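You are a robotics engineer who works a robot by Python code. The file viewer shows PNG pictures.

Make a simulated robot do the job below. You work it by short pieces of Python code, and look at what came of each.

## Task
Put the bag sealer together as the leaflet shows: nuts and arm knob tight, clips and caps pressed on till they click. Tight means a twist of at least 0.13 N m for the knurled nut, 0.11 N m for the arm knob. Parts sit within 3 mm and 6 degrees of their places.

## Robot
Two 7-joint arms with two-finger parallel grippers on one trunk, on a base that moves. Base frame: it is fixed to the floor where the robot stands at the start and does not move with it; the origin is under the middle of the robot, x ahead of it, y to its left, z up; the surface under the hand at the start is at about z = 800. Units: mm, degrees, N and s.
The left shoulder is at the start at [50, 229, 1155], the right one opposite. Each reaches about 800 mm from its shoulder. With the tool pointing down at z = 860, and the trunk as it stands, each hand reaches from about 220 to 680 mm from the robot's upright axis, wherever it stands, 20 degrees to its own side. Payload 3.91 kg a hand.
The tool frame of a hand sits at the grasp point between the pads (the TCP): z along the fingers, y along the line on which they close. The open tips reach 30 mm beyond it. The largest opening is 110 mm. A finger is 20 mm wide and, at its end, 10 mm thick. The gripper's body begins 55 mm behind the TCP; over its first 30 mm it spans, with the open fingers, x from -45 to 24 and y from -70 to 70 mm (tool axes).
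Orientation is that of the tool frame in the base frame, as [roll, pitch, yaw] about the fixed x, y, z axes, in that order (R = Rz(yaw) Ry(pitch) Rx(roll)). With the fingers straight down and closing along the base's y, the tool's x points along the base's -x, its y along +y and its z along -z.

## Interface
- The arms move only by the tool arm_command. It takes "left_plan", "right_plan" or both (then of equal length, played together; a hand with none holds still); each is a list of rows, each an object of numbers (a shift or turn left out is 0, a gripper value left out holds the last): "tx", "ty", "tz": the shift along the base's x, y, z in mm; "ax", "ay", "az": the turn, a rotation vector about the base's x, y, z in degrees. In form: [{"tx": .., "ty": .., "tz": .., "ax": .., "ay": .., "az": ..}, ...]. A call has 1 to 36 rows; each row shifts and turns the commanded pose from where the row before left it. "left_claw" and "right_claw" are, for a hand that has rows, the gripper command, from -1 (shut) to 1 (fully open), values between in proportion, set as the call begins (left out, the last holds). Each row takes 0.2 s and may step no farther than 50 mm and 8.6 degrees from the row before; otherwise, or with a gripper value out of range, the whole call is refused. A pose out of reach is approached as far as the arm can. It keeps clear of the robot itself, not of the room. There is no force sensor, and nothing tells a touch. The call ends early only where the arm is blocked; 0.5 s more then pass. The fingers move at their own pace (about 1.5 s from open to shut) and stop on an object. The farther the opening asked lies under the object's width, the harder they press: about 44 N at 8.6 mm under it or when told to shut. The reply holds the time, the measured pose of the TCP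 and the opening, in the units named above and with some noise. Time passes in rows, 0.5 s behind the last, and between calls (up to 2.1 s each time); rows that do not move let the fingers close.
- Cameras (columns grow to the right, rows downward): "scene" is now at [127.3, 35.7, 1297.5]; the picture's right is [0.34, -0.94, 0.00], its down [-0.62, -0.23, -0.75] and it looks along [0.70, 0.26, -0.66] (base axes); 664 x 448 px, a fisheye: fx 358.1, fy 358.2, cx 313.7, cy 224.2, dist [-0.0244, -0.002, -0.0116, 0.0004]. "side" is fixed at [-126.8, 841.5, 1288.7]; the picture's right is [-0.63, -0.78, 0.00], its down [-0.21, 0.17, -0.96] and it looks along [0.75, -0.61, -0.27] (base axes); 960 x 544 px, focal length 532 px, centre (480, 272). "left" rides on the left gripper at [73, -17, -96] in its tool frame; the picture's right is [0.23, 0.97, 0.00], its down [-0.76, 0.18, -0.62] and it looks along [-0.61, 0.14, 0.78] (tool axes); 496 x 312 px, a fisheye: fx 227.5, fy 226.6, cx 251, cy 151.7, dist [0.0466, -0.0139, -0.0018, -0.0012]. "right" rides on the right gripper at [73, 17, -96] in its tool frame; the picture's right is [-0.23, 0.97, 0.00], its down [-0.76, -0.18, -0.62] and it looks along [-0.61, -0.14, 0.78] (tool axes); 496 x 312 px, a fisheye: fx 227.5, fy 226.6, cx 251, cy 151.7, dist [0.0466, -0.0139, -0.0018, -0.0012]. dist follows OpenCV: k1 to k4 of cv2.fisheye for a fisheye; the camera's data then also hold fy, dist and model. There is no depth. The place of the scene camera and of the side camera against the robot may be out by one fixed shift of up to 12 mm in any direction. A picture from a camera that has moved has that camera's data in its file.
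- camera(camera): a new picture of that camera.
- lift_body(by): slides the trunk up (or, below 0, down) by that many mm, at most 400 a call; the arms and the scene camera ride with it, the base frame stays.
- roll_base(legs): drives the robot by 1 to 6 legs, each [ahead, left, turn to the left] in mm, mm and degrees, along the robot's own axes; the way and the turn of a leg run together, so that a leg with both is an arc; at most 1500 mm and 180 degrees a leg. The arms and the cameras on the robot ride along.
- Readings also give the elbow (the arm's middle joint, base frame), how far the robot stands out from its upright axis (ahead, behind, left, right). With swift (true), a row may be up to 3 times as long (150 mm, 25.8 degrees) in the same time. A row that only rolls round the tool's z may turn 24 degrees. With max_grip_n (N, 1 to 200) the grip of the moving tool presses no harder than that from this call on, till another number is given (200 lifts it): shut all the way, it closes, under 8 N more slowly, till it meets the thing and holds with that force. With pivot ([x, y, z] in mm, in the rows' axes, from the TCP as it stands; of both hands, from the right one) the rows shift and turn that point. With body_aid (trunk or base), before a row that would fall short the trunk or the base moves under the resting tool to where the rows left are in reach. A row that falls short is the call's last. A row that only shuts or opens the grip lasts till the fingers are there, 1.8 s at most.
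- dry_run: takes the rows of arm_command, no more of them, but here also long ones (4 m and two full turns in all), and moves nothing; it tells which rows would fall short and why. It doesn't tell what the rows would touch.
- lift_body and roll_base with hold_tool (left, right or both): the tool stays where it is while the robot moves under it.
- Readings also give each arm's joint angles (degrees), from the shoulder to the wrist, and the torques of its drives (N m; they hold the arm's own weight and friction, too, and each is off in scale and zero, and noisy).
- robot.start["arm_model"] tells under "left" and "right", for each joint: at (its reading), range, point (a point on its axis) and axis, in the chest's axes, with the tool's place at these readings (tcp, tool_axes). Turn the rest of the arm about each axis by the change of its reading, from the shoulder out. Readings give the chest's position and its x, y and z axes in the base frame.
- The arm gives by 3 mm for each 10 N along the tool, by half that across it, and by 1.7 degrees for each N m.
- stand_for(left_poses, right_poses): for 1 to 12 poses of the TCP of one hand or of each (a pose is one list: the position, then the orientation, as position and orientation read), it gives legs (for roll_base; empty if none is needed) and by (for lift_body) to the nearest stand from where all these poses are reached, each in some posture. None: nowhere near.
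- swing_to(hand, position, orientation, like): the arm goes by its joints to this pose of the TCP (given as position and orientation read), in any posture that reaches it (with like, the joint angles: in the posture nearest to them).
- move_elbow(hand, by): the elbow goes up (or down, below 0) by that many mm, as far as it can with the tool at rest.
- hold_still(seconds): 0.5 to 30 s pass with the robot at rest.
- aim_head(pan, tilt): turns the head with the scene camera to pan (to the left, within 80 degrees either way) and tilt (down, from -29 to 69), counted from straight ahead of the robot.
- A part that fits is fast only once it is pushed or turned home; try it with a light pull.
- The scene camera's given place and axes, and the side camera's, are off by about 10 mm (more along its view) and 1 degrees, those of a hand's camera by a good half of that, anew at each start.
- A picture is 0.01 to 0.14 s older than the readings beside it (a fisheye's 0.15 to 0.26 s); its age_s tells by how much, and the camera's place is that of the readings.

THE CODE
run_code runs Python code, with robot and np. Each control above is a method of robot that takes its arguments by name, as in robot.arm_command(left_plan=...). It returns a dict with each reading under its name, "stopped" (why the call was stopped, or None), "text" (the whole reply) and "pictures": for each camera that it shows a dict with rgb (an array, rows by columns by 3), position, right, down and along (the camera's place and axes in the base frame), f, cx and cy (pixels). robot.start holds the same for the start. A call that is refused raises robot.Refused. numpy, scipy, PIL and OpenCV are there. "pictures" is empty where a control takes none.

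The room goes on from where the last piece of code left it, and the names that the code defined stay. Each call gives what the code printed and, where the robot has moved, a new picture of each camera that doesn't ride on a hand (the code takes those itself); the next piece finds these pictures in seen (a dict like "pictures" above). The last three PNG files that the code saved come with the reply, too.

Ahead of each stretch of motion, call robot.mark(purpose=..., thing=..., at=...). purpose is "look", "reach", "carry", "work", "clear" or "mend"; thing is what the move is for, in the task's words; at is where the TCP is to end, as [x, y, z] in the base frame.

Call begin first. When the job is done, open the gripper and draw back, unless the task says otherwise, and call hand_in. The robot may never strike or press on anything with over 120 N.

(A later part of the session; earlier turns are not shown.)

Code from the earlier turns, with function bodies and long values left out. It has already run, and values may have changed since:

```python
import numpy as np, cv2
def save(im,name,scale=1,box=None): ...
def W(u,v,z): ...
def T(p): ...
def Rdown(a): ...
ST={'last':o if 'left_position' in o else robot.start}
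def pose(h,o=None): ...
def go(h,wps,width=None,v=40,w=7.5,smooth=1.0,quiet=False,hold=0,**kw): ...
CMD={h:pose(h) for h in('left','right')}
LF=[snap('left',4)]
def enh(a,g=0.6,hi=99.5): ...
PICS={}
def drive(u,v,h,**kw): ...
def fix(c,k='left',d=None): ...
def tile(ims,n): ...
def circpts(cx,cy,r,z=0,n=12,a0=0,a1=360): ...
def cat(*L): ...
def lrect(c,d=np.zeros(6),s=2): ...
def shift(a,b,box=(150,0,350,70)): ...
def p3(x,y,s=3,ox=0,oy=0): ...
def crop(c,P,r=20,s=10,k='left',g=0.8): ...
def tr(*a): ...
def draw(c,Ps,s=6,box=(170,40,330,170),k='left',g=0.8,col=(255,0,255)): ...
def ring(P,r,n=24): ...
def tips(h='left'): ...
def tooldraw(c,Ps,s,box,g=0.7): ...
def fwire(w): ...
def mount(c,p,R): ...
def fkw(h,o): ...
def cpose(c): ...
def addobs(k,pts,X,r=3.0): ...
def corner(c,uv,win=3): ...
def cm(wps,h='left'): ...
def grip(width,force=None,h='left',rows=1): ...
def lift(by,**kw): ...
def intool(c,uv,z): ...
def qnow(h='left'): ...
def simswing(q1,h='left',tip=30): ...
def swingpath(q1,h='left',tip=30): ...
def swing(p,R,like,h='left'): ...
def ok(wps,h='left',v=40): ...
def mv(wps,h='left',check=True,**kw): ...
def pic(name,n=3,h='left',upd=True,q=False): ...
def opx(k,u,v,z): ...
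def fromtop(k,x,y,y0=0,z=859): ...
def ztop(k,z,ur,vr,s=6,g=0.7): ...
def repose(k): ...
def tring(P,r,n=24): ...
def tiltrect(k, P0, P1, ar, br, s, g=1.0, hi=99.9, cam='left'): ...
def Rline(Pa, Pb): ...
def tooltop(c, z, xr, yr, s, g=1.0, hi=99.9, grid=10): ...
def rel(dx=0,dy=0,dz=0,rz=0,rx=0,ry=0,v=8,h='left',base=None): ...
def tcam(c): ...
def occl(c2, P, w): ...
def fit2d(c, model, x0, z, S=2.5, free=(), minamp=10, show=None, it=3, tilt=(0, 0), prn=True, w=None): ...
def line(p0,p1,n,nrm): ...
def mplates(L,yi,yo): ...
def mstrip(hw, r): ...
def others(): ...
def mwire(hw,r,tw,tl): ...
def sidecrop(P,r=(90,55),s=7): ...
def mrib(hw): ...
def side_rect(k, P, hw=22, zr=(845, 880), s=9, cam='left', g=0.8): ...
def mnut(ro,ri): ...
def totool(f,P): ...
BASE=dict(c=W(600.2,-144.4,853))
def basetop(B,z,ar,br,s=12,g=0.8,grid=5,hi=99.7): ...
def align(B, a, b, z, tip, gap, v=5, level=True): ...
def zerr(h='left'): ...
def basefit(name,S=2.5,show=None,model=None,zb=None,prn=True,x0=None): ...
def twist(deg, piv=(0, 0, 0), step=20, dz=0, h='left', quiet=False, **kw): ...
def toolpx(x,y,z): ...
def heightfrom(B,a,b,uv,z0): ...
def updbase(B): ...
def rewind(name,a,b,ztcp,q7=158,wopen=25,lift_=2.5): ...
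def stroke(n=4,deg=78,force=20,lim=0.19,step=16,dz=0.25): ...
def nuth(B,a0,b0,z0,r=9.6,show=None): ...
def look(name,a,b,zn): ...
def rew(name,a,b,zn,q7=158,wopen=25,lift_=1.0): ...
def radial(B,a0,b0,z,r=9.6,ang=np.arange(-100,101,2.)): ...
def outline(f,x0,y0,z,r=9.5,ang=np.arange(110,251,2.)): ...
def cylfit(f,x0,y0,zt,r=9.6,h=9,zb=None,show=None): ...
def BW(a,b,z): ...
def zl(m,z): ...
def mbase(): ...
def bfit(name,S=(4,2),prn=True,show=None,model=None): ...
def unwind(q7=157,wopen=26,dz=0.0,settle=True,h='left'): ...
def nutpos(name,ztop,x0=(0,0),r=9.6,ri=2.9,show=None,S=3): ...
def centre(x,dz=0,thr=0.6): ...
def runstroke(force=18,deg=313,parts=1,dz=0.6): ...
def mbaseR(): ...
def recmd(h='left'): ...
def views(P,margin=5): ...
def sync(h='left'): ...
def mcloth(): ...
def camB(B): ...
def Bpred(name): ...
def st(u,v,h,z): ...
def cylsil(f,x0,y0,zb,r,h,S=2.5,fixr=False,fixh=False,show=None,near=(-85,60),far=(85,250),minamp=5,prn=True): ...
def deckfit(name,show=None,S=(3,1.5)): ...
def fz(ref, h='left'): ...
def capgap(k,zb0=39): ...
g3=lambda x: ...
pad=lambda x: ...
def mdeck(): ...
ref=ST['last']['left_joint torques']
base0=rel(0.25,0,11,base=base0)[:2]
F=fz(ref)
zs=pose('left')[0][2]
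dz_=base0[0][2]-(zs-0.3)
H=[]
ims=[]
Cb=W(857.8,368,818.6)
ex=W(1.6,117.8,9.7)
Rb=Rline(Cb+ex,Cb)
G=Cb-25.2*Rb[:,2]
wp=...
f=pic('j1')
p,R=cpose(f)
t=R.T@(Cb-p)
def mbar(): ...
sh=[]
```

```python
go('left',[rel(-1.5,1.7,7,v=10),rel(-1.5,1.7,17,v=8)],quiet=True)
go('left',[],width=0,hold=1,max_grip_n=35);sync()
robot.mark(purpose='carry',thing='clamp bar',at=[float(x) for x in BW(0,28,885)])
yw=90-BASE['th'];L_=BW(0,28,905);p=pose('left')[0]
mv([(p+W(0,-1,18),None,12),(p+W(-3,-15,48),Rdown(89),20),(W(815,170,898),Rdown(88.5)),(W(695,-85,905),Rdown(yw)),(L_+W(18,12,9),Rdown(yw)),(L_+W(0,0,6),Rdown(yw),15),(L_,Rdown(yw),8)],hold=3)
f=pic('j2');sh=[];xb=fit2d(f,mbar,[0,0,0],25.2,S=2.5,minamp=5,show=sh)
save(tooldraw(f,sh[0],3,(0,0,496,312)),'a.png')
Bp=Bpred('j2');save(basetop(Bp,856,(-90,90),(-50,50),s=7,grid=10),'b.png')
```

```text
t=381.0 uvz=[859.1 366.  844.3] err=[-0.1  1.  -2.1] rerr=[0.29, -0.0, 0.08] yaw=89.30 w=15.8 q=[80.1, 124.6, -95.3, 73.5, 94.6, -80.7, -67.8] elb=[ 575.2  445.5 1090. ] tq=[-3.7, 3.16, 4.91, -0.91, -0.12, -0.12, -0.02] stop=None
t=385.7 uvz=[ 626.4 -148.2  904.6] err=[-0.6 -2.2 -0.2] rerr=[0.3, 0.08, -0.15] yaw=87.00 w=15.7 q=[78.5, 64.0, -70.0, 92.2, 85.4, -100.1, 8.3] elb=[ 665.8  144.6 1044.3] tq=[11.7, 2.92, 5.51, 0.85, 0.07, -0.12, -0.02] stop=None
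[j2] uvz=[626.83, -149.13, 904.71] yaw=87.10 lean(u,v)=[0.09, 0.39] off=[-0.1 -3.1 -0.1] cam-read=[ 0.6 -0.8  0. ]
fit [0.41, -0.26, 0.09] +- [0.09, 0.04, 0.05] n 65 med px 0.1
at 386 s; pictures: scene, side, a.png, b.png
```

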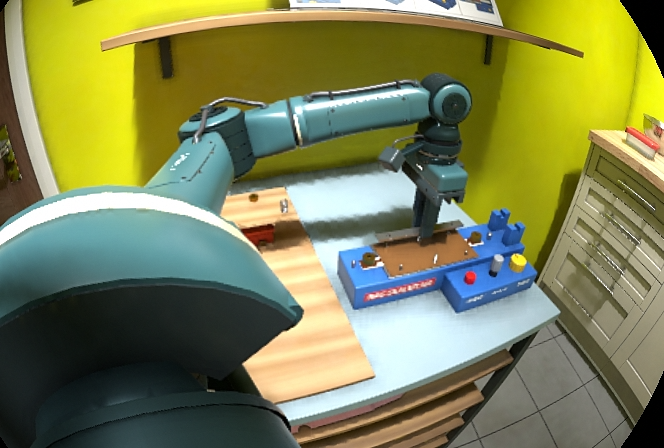

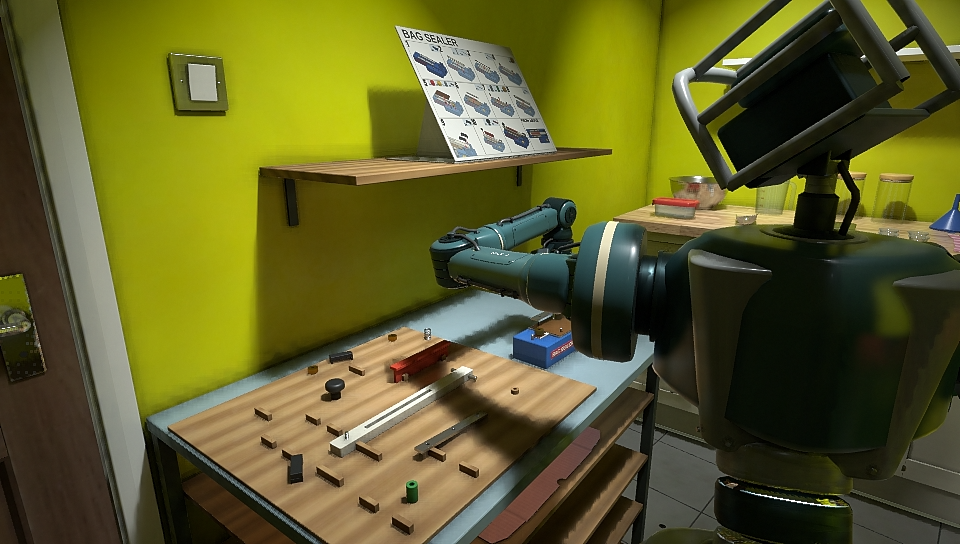

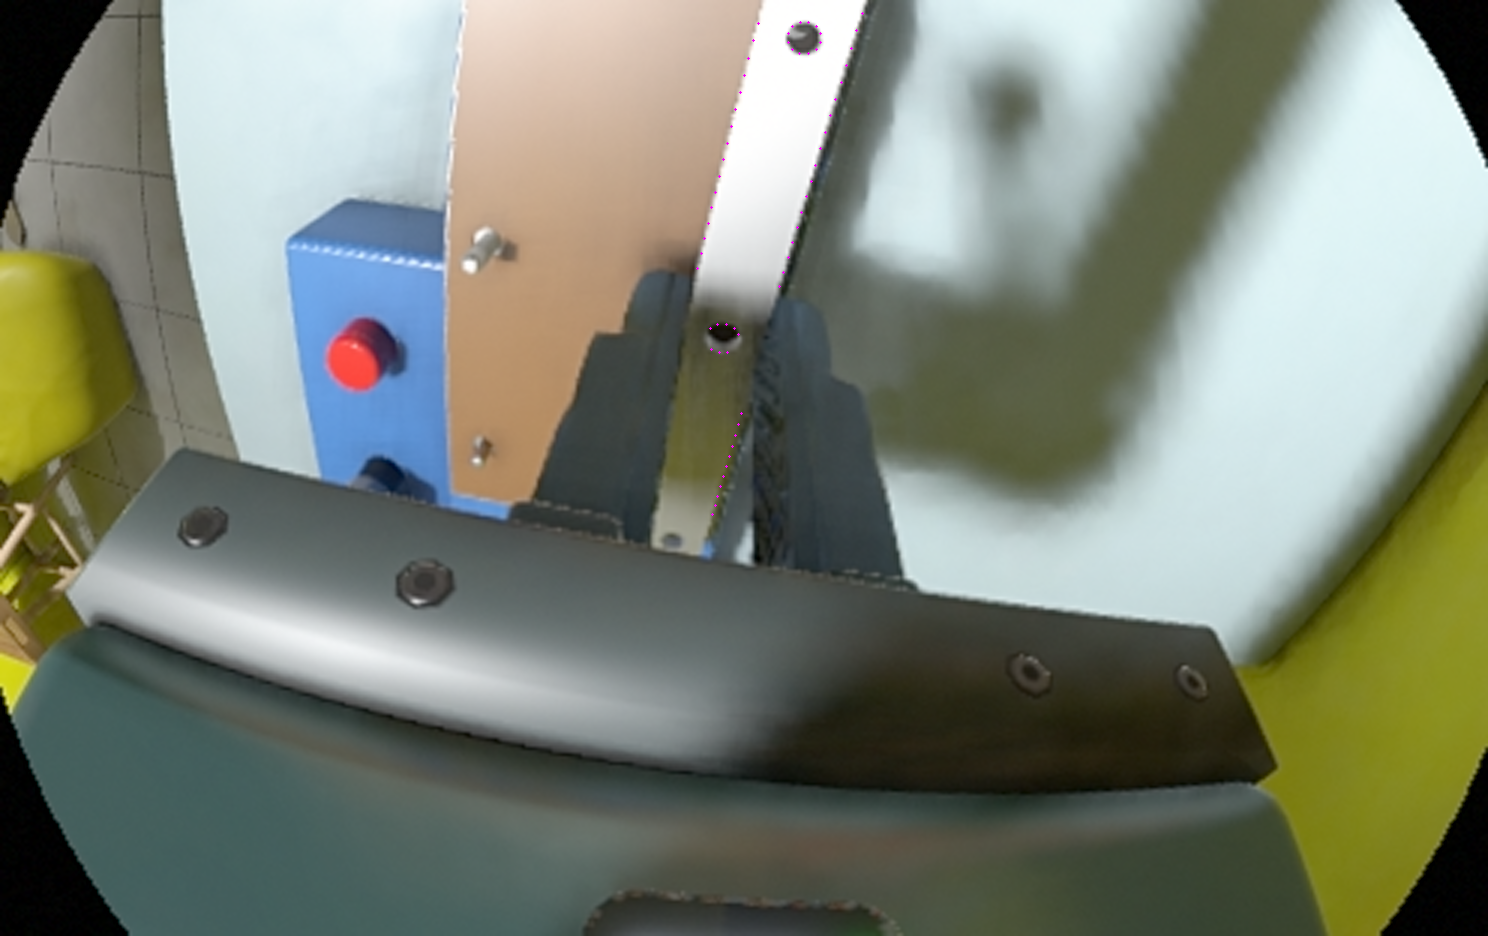

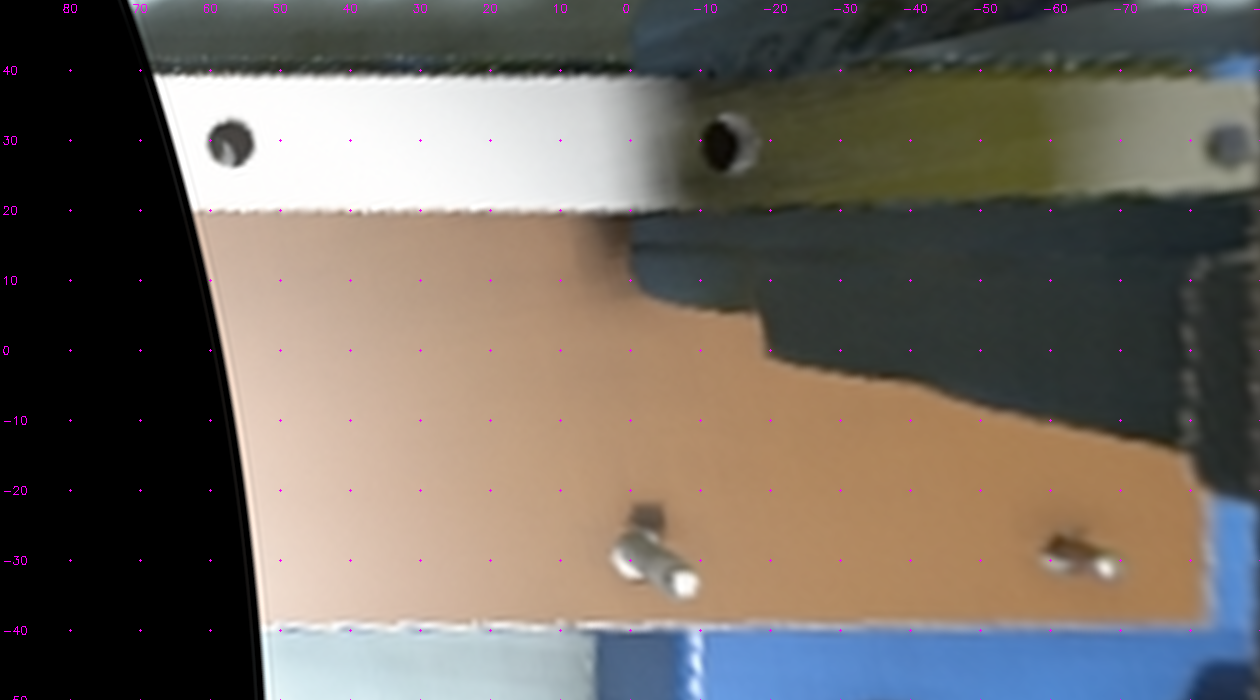

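```python
t=Bp(-0.2,27.5,871);e=Bp(60,27.6,871)-t;ang=np.degrees(np.arctan2(e[1],e[0]));d=t[:2]-xb[:2];print(t,d,ang,xb[2])
sync();ref=ST['last']['left_joint torques'];base0=rel(d[0],d[1],0,rz=ang-xb[2])[:2]
go('left',[rel(0,0,2.5,v=2.5,base=base0),rel(0,0,8.5,v=2.5,base=base0)],hold=3);print('F',fz(ref))
f=pic('j3',upd=False,n=5);x=fit2d(f,mbar,xb,25.2,S=2.5,minamp=5)
save(tile([tooltop(f,25.2,(x_-9,x_+9),(-9,9),22,g=0.8,hi=99,grid=100) for x_ in(60,0,-58)],3),'a.png')
```

```text
[ 1.9 -0.2 33.7] [1.5 0. ] 0.04344322265880332 0.0872438302156778
t=387.6 uvz=[ 627.4 -145.5  897.2] err=[0.9 1.2 1.1] rerr=[0.3, 0.08, -0.19] yaw=87.00 w=15.7 q=[77.6, 64.4, -70.2, 92.6, 85.1, -99.2, 8.2] elb=[ 665.3  148.4 1042.7] tq=[10.93, 2.36, 5.48, 0.6, -0.02, 0.09, -0.04] stop=None
F [-0.3  1.3  1.5]
[j3] uvz=[627.66, -147.12, 896.81] yaw=87.11 lean(u,v)=[-0.06, 0.36] off=[ 1.1 -0.4  0.7] cam-read=[ 0.3 -2.3 -1. ]
fit [0.23, -0.27, 0.08] +- [0.06, 0.03, 0.05] n 67 med px 0.1
at 388 s; pictures: scene, side, a.png
```

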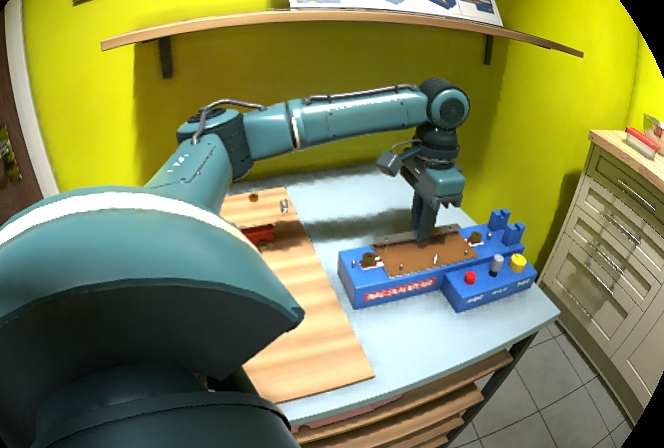

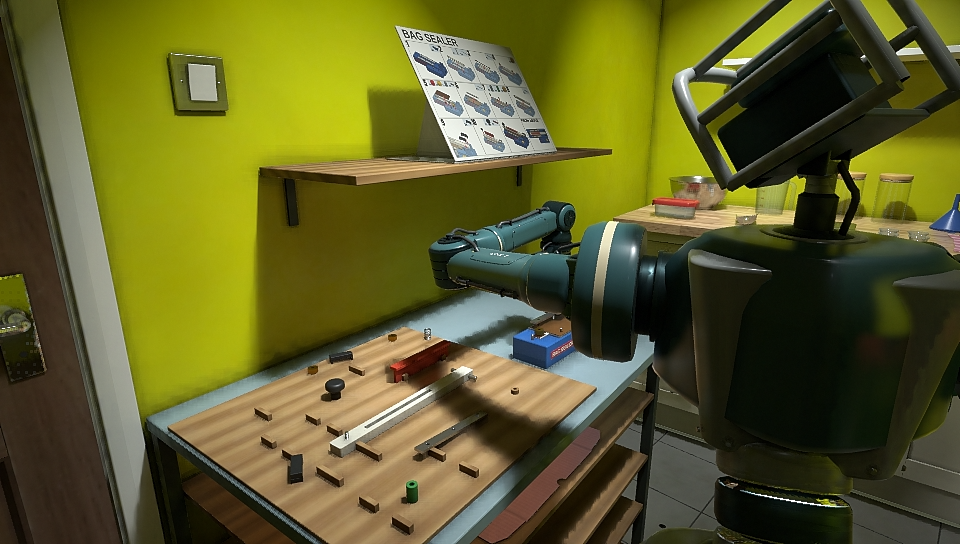

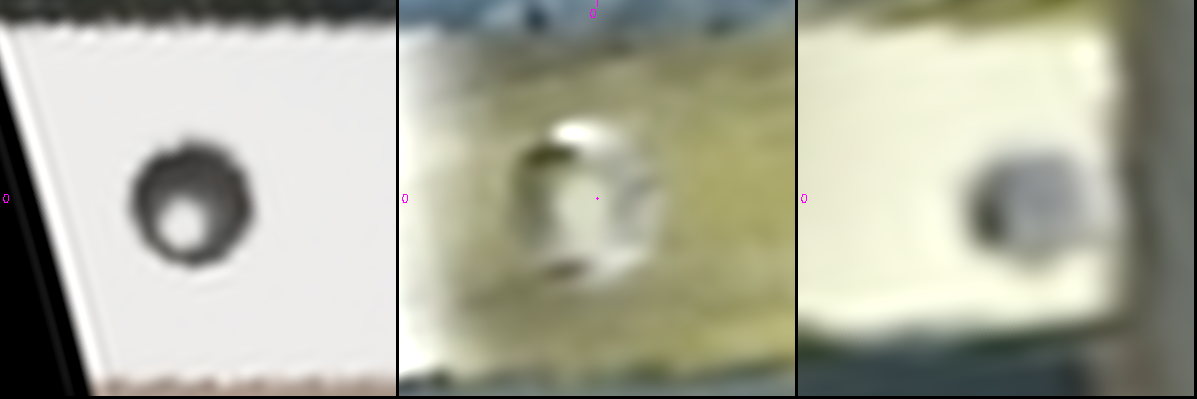

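```python
go('left',[rel(0,-0.1,18.6,v=3,base=base0)],hold=2);print('F',fz(ref))
f=pic('j4',upd=False,n=3);x=fit2d(f,mbar,xb,25.2,S=2.5,minamp=5)
save(enh(f['rgb'],0.9),'a.png',3)
```

```text
t=389.1 uvz=[ 626.7 -146.9  886. ] err=[ 0.3 -0.2  0. ] rerr=[0.3, 0.08, -0.09] yaw=87.10 w=15.7 q=[76.5, 64.5, -70.4, 92.6, 84.6, -97.8, 8.2] elb=[ 664.6  147.9 1038.9] tq=[10.84, 2.62, 5.23, 0.86, 0.07, -0.06, 0.0] stop=None
F [0.2 0.4 1.5]
[j4] uvz=[627.8, -147.27, 886.96] yaw=87.07 lean(u,v)=[-0.03, 0.29] off=[ 1.4 -0.6  1. ] cam-read=[1.8 0.2 1.7]
fit [0.25, -0.42, 0.15] +- [0.06, 0.05, 0.05] n 65 med px 0.15
at 389 s; pictures: scene, side, a.png
```

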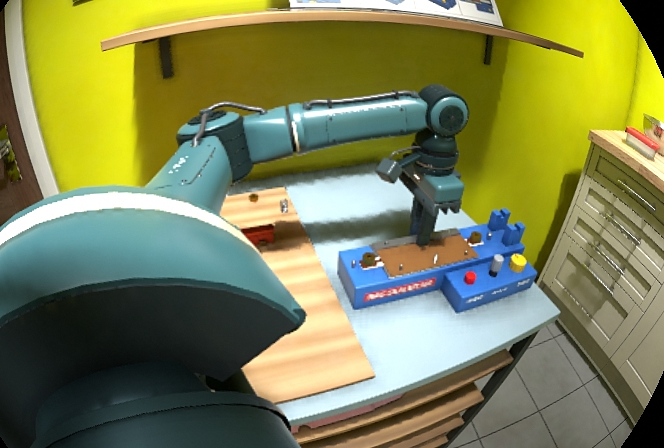

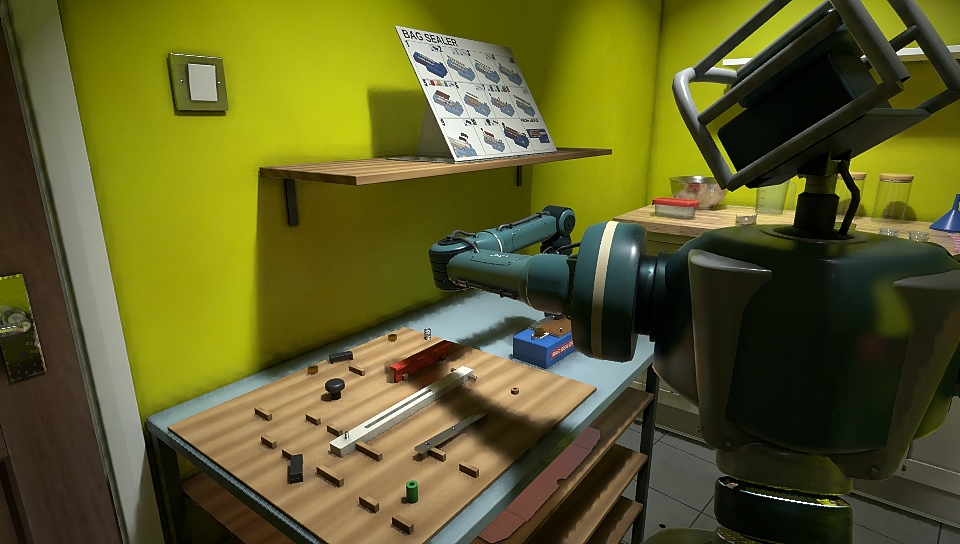

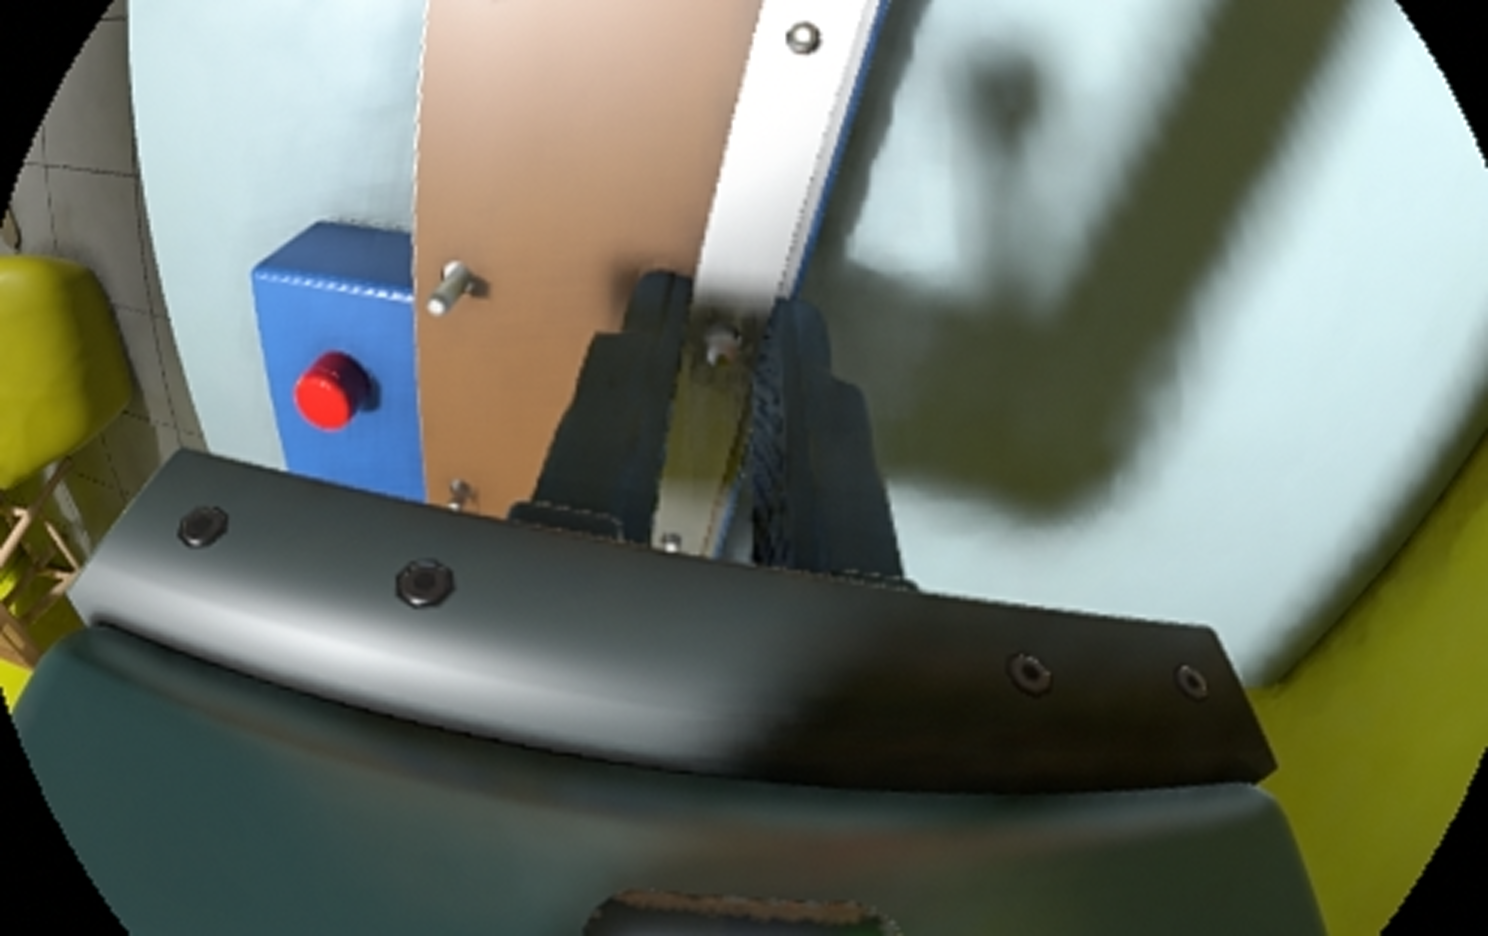

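```python
robot.mark(purpose='clear',thing='clamp bar',at=[float(x) for x in BW(0,28,912)])
go('left',[],width=30,hold=1,quiet=True);sync()
robot.mark(purpose='reach',thing='clamp bar',at=[float(x) for x in W(560,285,844)])
mv([(BW(0,28,910),None,18),(W(630,-100,916),Rdown(80)),(W(632,70,910),Rdown(51))],width=30)
drive(100,-20,-35);sync()
print([(x[1],x[0],x[2]) for x in views(W(560,287,818))[:8]])
```

```text
t=392.2 uvz=[630.9  74.6 907.4] err=[-0.8  3.8 -2.4] rerr=[0.39, -0.31, -0.1] yaw=50.90 w=29.4 q=[77.6, 108.4, -73.0, 127.6, 96.0, -92.1, -35.0] elb=[ 634.8  371.8 1088.3] tq=[1.66, 2.4, 4.69, -0.62, 0.01, 0.01, 0.04] stop=None
base [ 99.2 -18.2] -34.3 chest z 1064.1 None
t=394.5 uvz=[562.4 204.5 908. ] err=[0. 0. 0.] rerr=[0.0, 0.0, 0.0] yaw=91.10 w=29.4 q=[77.5, 108.4, -73.0, 127.6, 96.0, -92.0, -34.8] elb=[ 369.6  433.  1084. ] tq=[1.8, 2.24, 4.81, -0.65, -0.01, -0.1, 0.0] stop=None
[('s4', 138, 58), ('s3', 157, 52), ('n1', 170, 57), ('s5', 171, 65), ('n2', 182, 58), ('f4', 232, 36), ('f5', 232, 36), ('f3', 244, 39)]
at 395 s; pictures: scene, side
```

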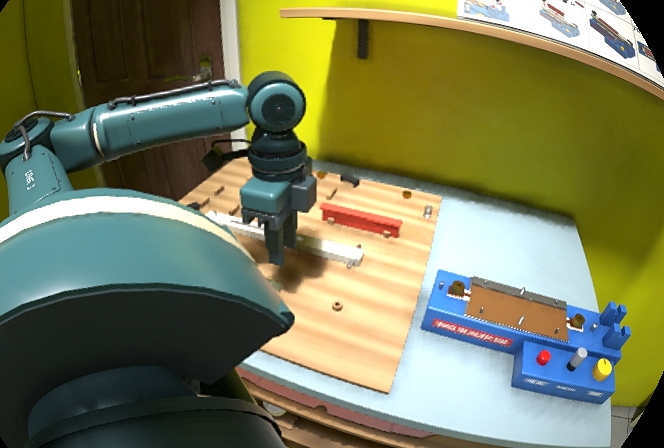

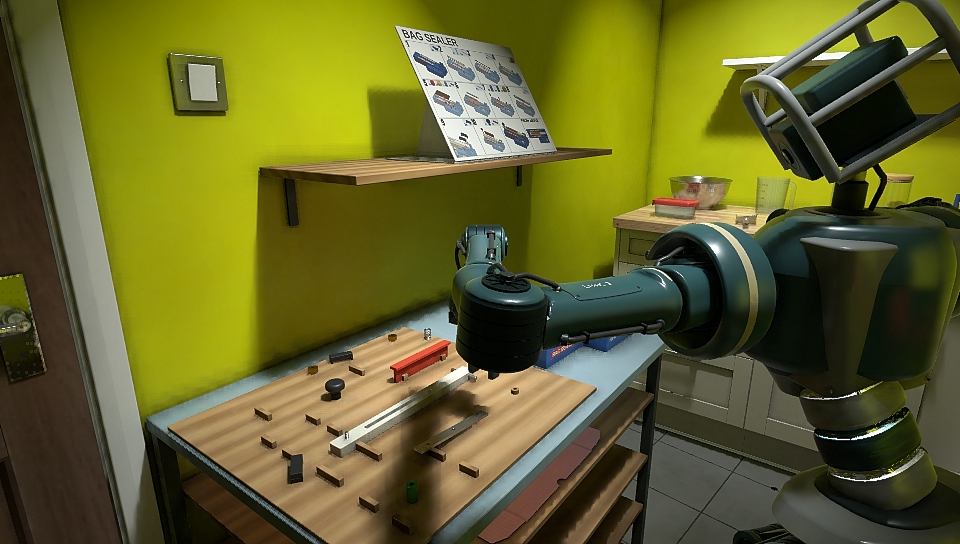

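```python
f=pic('k0',upd=False)
P0=W(559.7,227,813.6);P1=W(560,346.6,823.4)
save(tile([tiltrect(k,P0,P1,(-30,150),(-16,16),7) for k in('k0','s4','n1','e2','d1','s5')],1),'a.png')
for k in('k0','s4','n1','e2','d1','s5'): print(k,T(fix(PICS[k])['position']))
```

```text
[k0] uvz=[563.2, 203.38, 907.99] yaw=91.15 lean(u,v)=[0.03, 0.42] off=[ 0.8 -1.1 -0. ] cam-read=[ 1.4 -1.2 -0.2]
k0 [ 551.3  268.8 1004.2]
s4 [597.9 349.9 934.6]
n1 [473.7 252.2 960.3]
e2 [576.6  51.  947.2]
d1 [505.5 328.9 956.9]
s5 [596.5 350.2 973.1]
at 395 s; pictures: a.png
```

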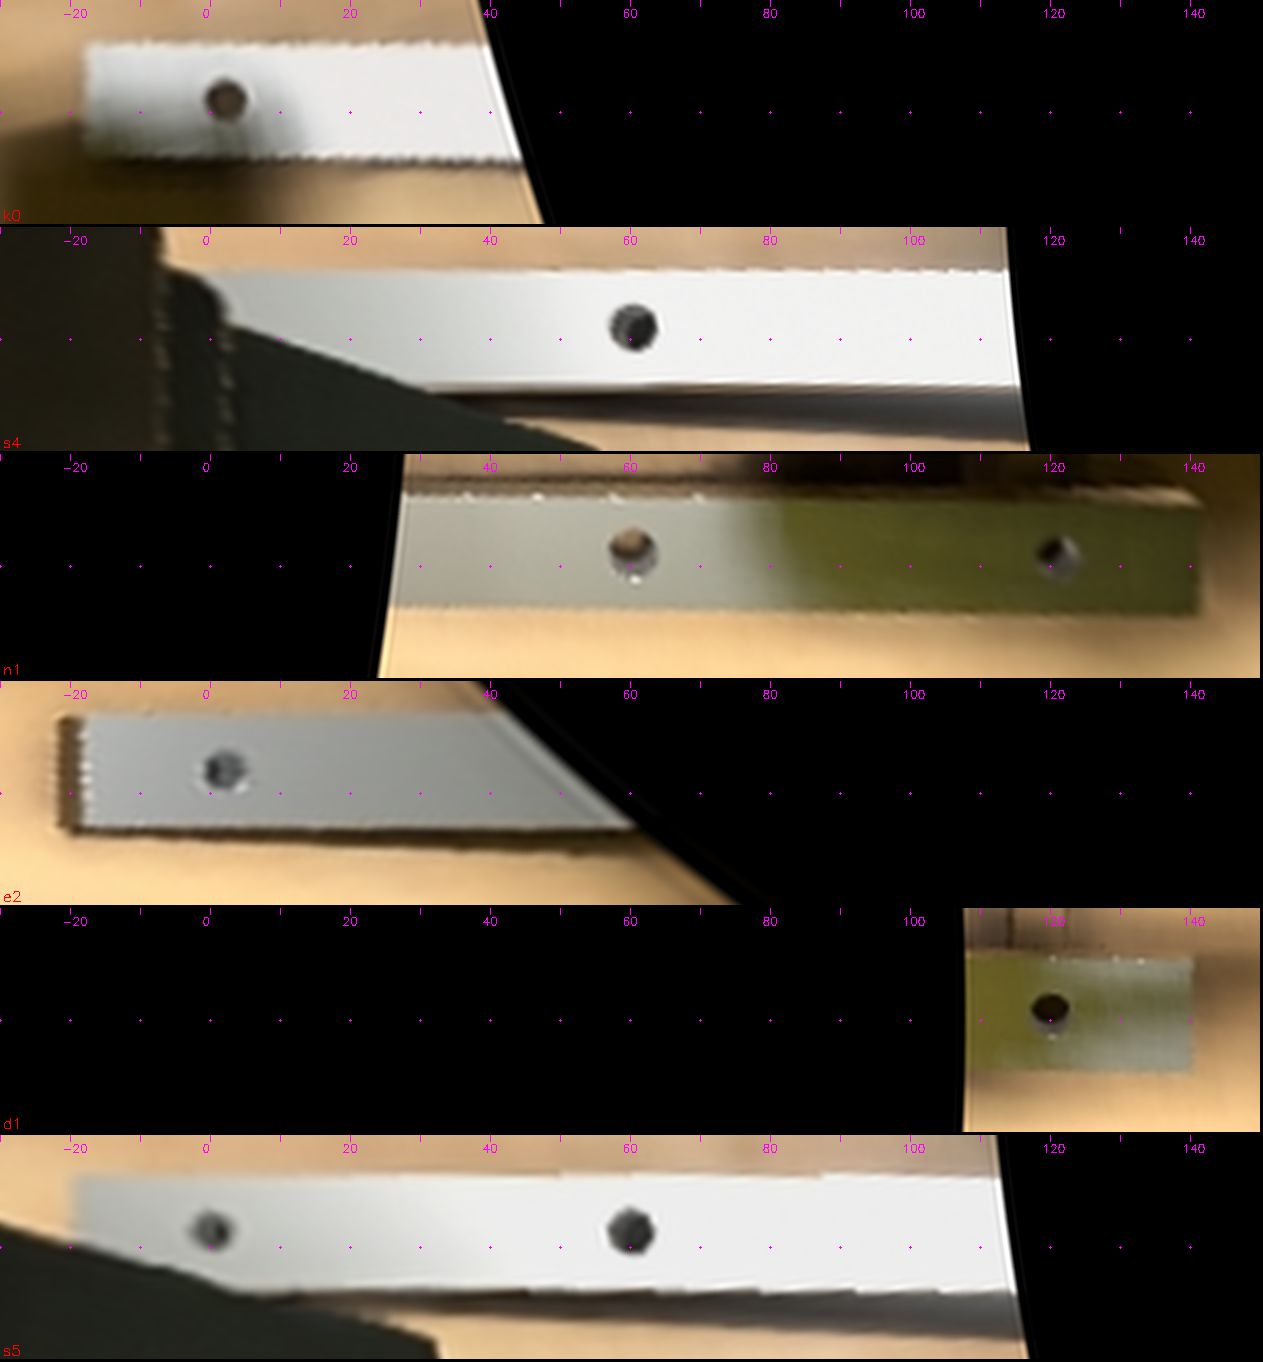

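```python
Cb=W(558.0,287.7,818.6);ex=W(0.9,119.6,9.8);Rb=Rline(Cb+ex,Cb);G=Cb-25.2*Rb[:,2]
robot.mark(purpose='reach',thing='clamp bar',at=[float(x) for x in G])
mv([(G-42*Rb[:,2]+W(0,-12,0),Rb,30),(G-32*Rb[:,2],Rb,20),(G-18*Rb[:,2],Rb,16)],width=30,hold=3)
f=pic('k1');p,R=cpose(f);t=R.T@(Cb-p);print(t)
sh=[];x=fit2d(f,mbar,[t[0],t[1],0],t[2],S=2.5,minamp=5,show=sh)
save(tooltop(f,t[2],(-85,75),(-20,20),8),'b.png')
```

```text
t=396.4 uvz=[557.7 285.4 861.4] err=[ 0.1  0.4 -0.1] rerr=[0.32, -0.0, 0.03] yaw=89.60 w=29.4 q=[72.9, 118.8, -82.3, 124.6, 88.8, -82.5, -49.5] elb=[ 319.9  445.2 1100.9] tq=[0.56, 3.7, 4.98, -0.27, -0.04, -0.16, 0.01] stop=None
[k1] uvz=[557.46, 284.05, 862.01] yaw=89.63 lean(u,v)=[0.04, 4.81] off=[-0.2 -0.9  0.6] cam-read=[-0.8 -1.7  1. ]
[-0.   0.5 43.6]
fit [0.25, 0.62, -0.0] +- [0.06, 0.04, 0.04] n 115 med px 0.24
at 396 s; pictures: scene, side, b.png
```

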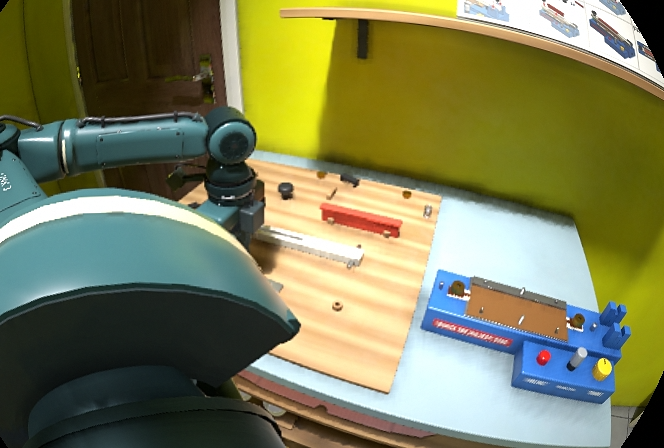

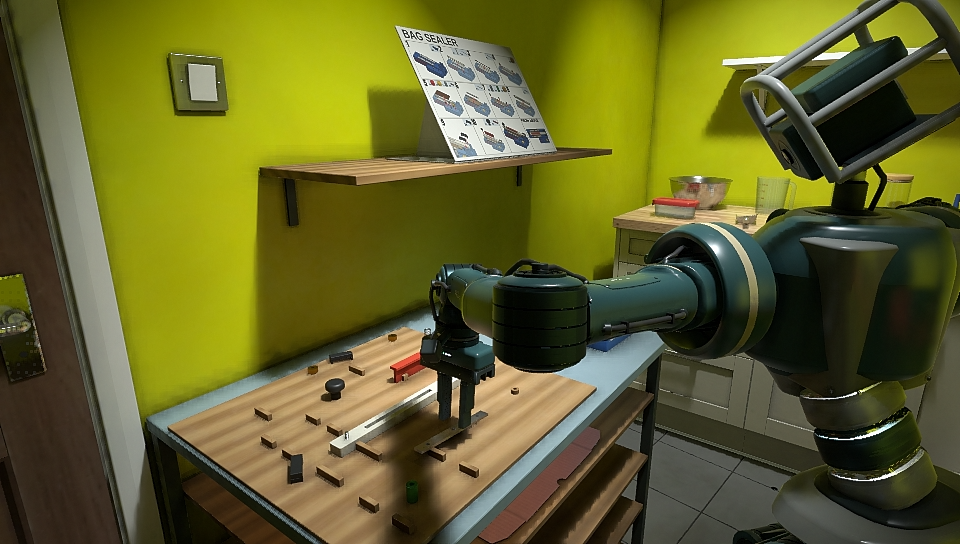

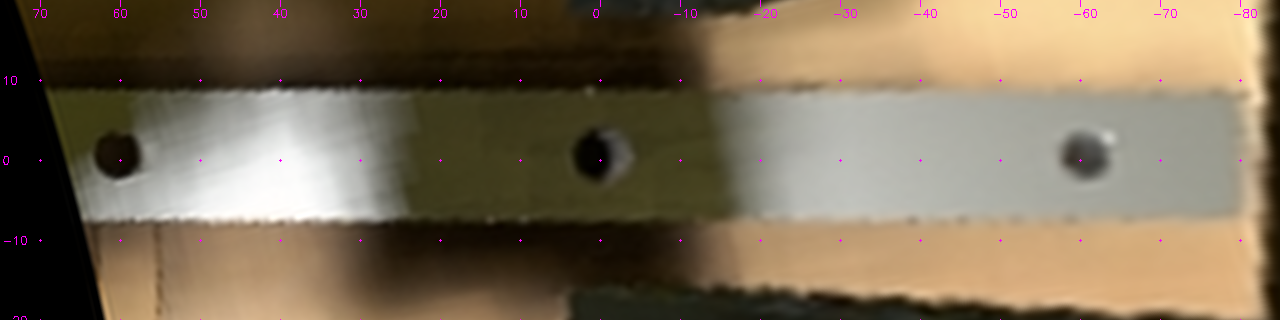

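```python
go('left',[rel(0.1,0.6,7,v=10),rel(0.1,0.6,17.6,v=8)],quiet=True)
go('left',[],width=0,hold=1,max_grip_n=35);sync()
robot.mark(purpose='carry',thing='clamp bar',at=[float(x) for x in BW(0,-28,885)])
yw=90-BASE['th'];L_=BW(0,-28,905);p=pose('left')[0]
mv([(p+W(0,-1,18),None,12),(p+W(2,-25,52),Rdown(89),22),(W(568,80,913),Rdown(88)),(L_+W(1,20,9),Rdown(yw)),(L_+W(0,0,5),Rdown(yw),15),(L_,Rdown(yw),8)],hold=3)
f=pic('k2');sh=[];xb=fit2d(f,mbar,[0,0,0],25.2,S=2.5,minamp=5,show=sh)
save(tooldraw(f,sh[0],3,(0,0,496,312)),'a.png')
Bp=Bpred('k2');save(basetop(Bp,859.5,(-90,90),(-50,50),s=7,grid=10),'b.png');print(camB(Bp))
```

```text
t=398.5 uvz=[558.5 284.7 844.1] err=[ 0.2 -1.8  0.2] rerr=[0.32, -0.0, 0.03] yaw=89.60 w=15.3 q=[72.7, 118.0, -85.2, 124.2, 87.0, -79.9, -49.1] elb=[ 323.8  443.6 1100.3] tq=[0.47, 4.28, 4.78, -0.18, -0.07, -0.11, -0.05] stop=None
t=402.4 uvz=[ 573.3 -141.4  901.6] err=[ 2.3  1.8 -3.2] rerr=[-0.0, -0.0, 0.25] yaw=87.40 w=15.2 q=[82.1, 39.7, -74.9, 101.0, 85.9, -101.0, 1.6] elb=[ 576.6  152.8 1034.2] tq=[13.63, 1.0, 5.41, 0.88, 0.05, -0.02, 0.01] stop=None
[k2] uvz=[573.41, -142.59, 901.67] yaw=87.51 lean(u,v)=[-0.08, 0.04] off=[ 2.4  0.6 -3.1] cam-read=[-0.1 -1.3 -0.1]
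fit [1.83, -0.16, -0.01] +- [0.05, 0.04, 0.05] n 62 med px 0.23
[ 67.8 -36.8 997.4]
at 402 s; pictures: scene, side, a.png, b.png
```

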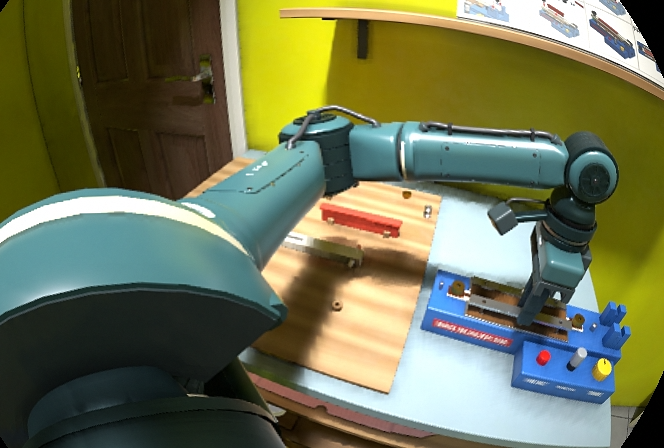

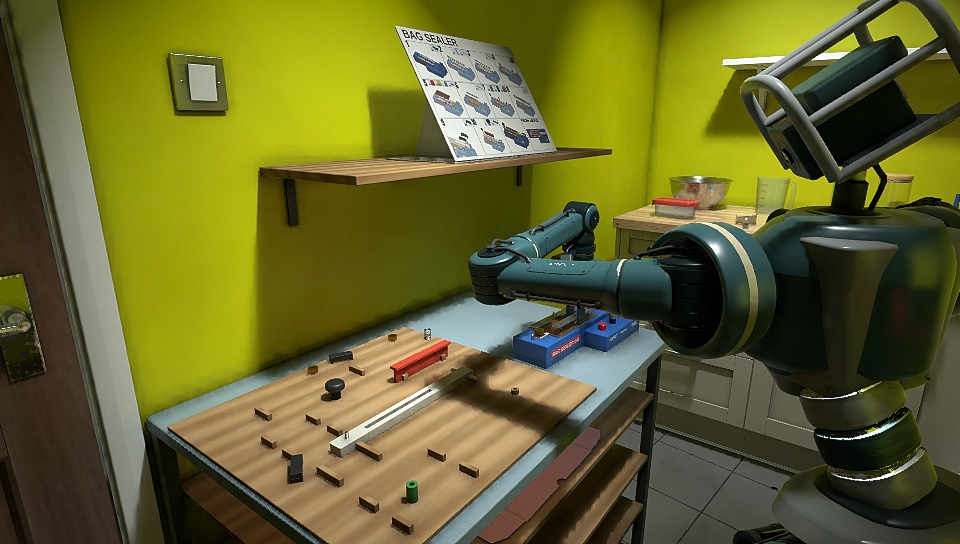

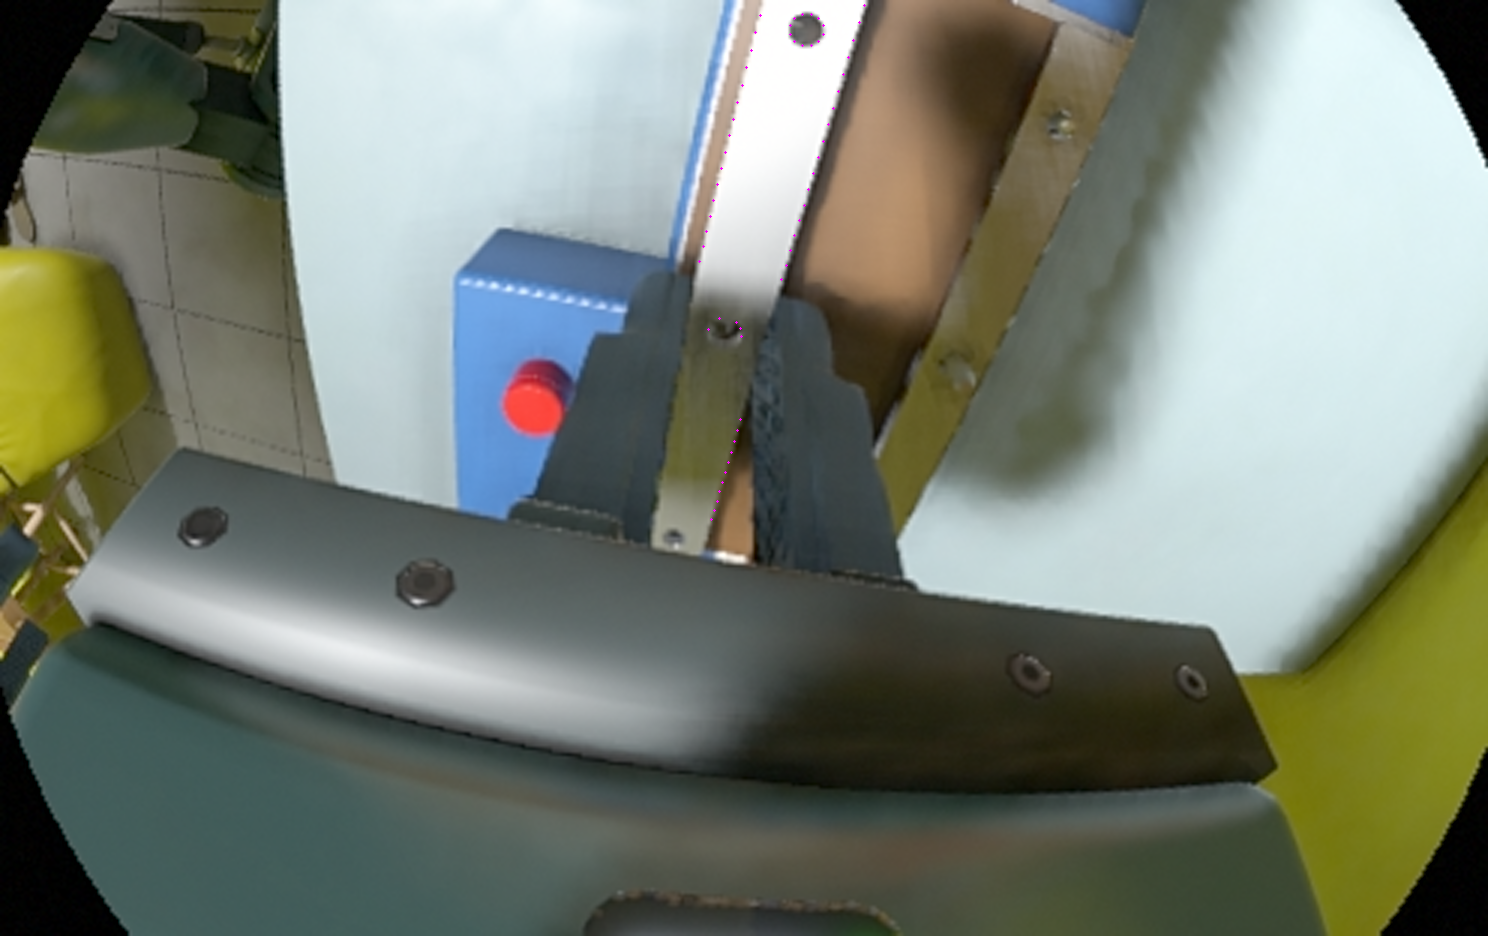

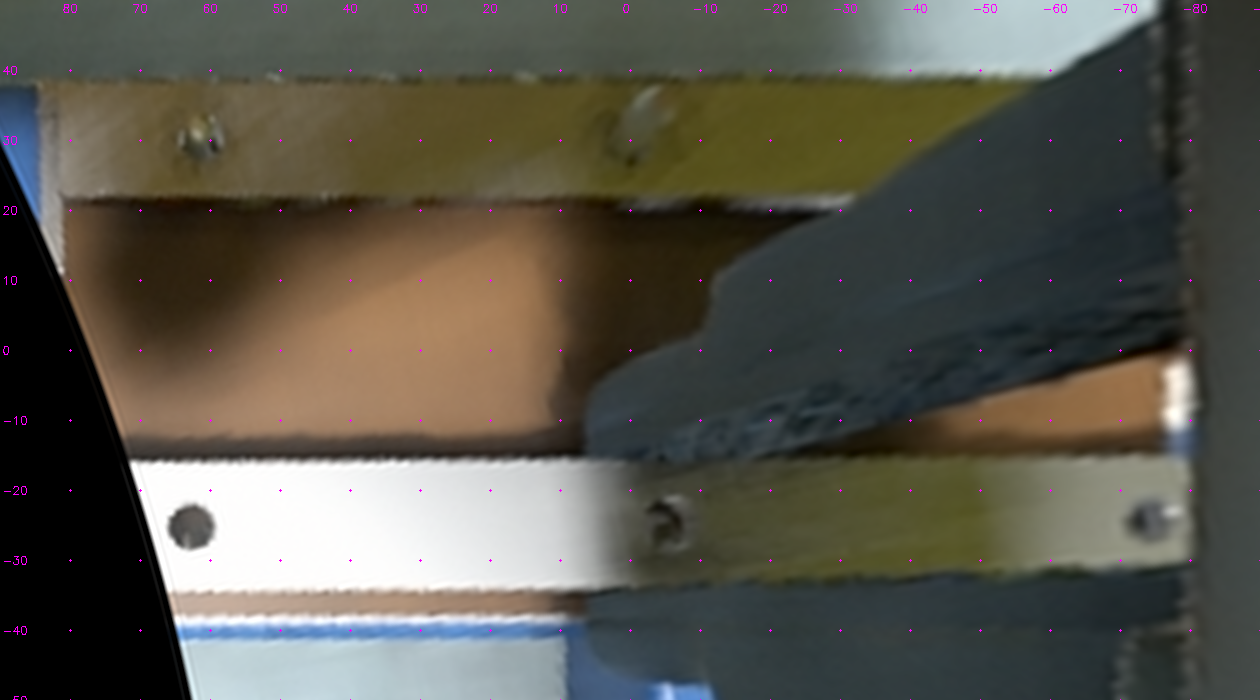

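```python
import inspect
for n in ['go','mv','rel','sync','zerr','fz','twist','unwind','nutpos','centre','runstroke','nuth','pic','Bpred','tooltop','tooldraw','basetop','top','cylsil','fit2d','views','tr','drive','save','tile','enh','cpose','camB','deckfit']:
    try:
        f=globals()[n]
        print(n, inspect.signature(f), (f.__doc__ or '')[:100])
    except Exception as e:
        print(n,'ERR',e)
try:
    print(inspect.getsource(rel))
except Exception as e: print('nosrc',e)
print(BASE, xb)
```

```text
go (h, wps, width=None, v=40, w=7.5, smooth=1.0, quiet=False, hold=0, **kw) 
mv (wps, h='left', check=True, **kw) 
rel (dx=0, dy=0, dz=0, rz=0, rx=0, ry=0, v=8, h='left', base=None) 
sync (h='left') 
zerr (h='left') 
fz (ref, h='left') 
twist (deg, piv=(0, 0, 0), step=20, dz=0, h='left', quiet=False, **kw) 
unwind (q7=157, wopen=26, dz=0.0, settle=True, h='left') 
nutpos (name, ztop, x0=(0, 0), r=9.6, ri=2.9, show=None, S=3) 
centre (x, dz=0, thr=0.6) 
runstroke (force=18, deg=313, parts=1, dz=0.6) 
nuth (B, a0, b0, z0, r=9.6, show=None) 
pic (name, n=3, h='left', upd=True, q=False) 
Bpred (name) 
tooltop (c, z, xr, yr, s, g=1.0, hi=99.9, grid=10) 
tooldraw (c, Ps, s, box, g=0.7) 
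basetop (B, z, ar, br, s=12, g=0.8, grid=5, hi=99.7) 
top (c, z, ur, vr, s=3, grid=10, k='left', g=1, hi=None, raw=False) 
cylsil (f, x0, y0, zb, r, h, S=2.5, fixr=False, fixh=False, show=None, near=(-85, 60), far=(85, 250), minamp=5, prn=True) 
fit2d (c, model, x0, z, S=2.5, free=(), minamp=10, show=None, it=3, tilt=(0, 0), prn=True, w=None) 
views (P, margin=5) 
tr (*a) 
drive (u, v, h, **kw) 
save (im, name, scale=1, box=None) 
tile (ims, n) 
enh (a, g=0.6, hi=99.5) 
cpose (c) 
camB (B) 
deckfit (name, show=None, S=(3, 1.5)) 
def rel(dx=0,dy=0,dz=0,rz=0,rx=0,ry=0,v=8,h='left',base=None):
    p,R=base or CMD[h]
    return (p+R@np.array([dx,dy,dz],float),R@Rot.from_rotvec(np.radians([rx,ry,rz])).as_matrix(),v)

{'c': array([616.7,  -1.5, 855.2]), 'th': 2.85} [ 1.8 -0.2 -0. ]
at 402 s; pictures: none, as the robot has not moved
```

```python
f=pic('k3')
save(tile([enh(f['rgb'],0.7)],1),'a.png',scale=2)
save(tooltop(f,25.2,(-90,90),(-30,30),7,g=0.7),'b.png')
ims=[lrect(LF[i],s=3) for i in range(5)]
print([i.shape for i in ims])
save(tile(ims[2:5],2),'c.png')
```

```text
[k3] uvz=[573.41, -142.59, 901.67] yaw=87.51 lean(u,v)=[-0.08, 0.04] off=[ 2.4  0.6 -3.1] cam-read=[-0.1 -1.3 -0.1]
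[(900, 1260), (900, 1260), (900, 1260), (900, 1260), (900, 1260)]
Traceback (most recent call last):
  File "code193", line 6, in <module>
    save(tile(ims[2:5],2),'c.png')
         ~~~~^^^^^^^^^^^^
  File "code18", line 23, in tile
    ims=[np.pad(i,((0,h-i.shape[0]+3),(0,w-i.shape[1]+3),(0,0))) for i in ims]
         ~~~~~~^^^^^^^^^^^^^^^^^^^^^^^^^^^^^^^^^^^^^^^^^^^^^^^^^
ValueError: operands could not be broadcast together with remapped shapes [original->remapped]: (3,2)  and requested shape (2,2)
at 402 s; pictures: a.png, b.png
```

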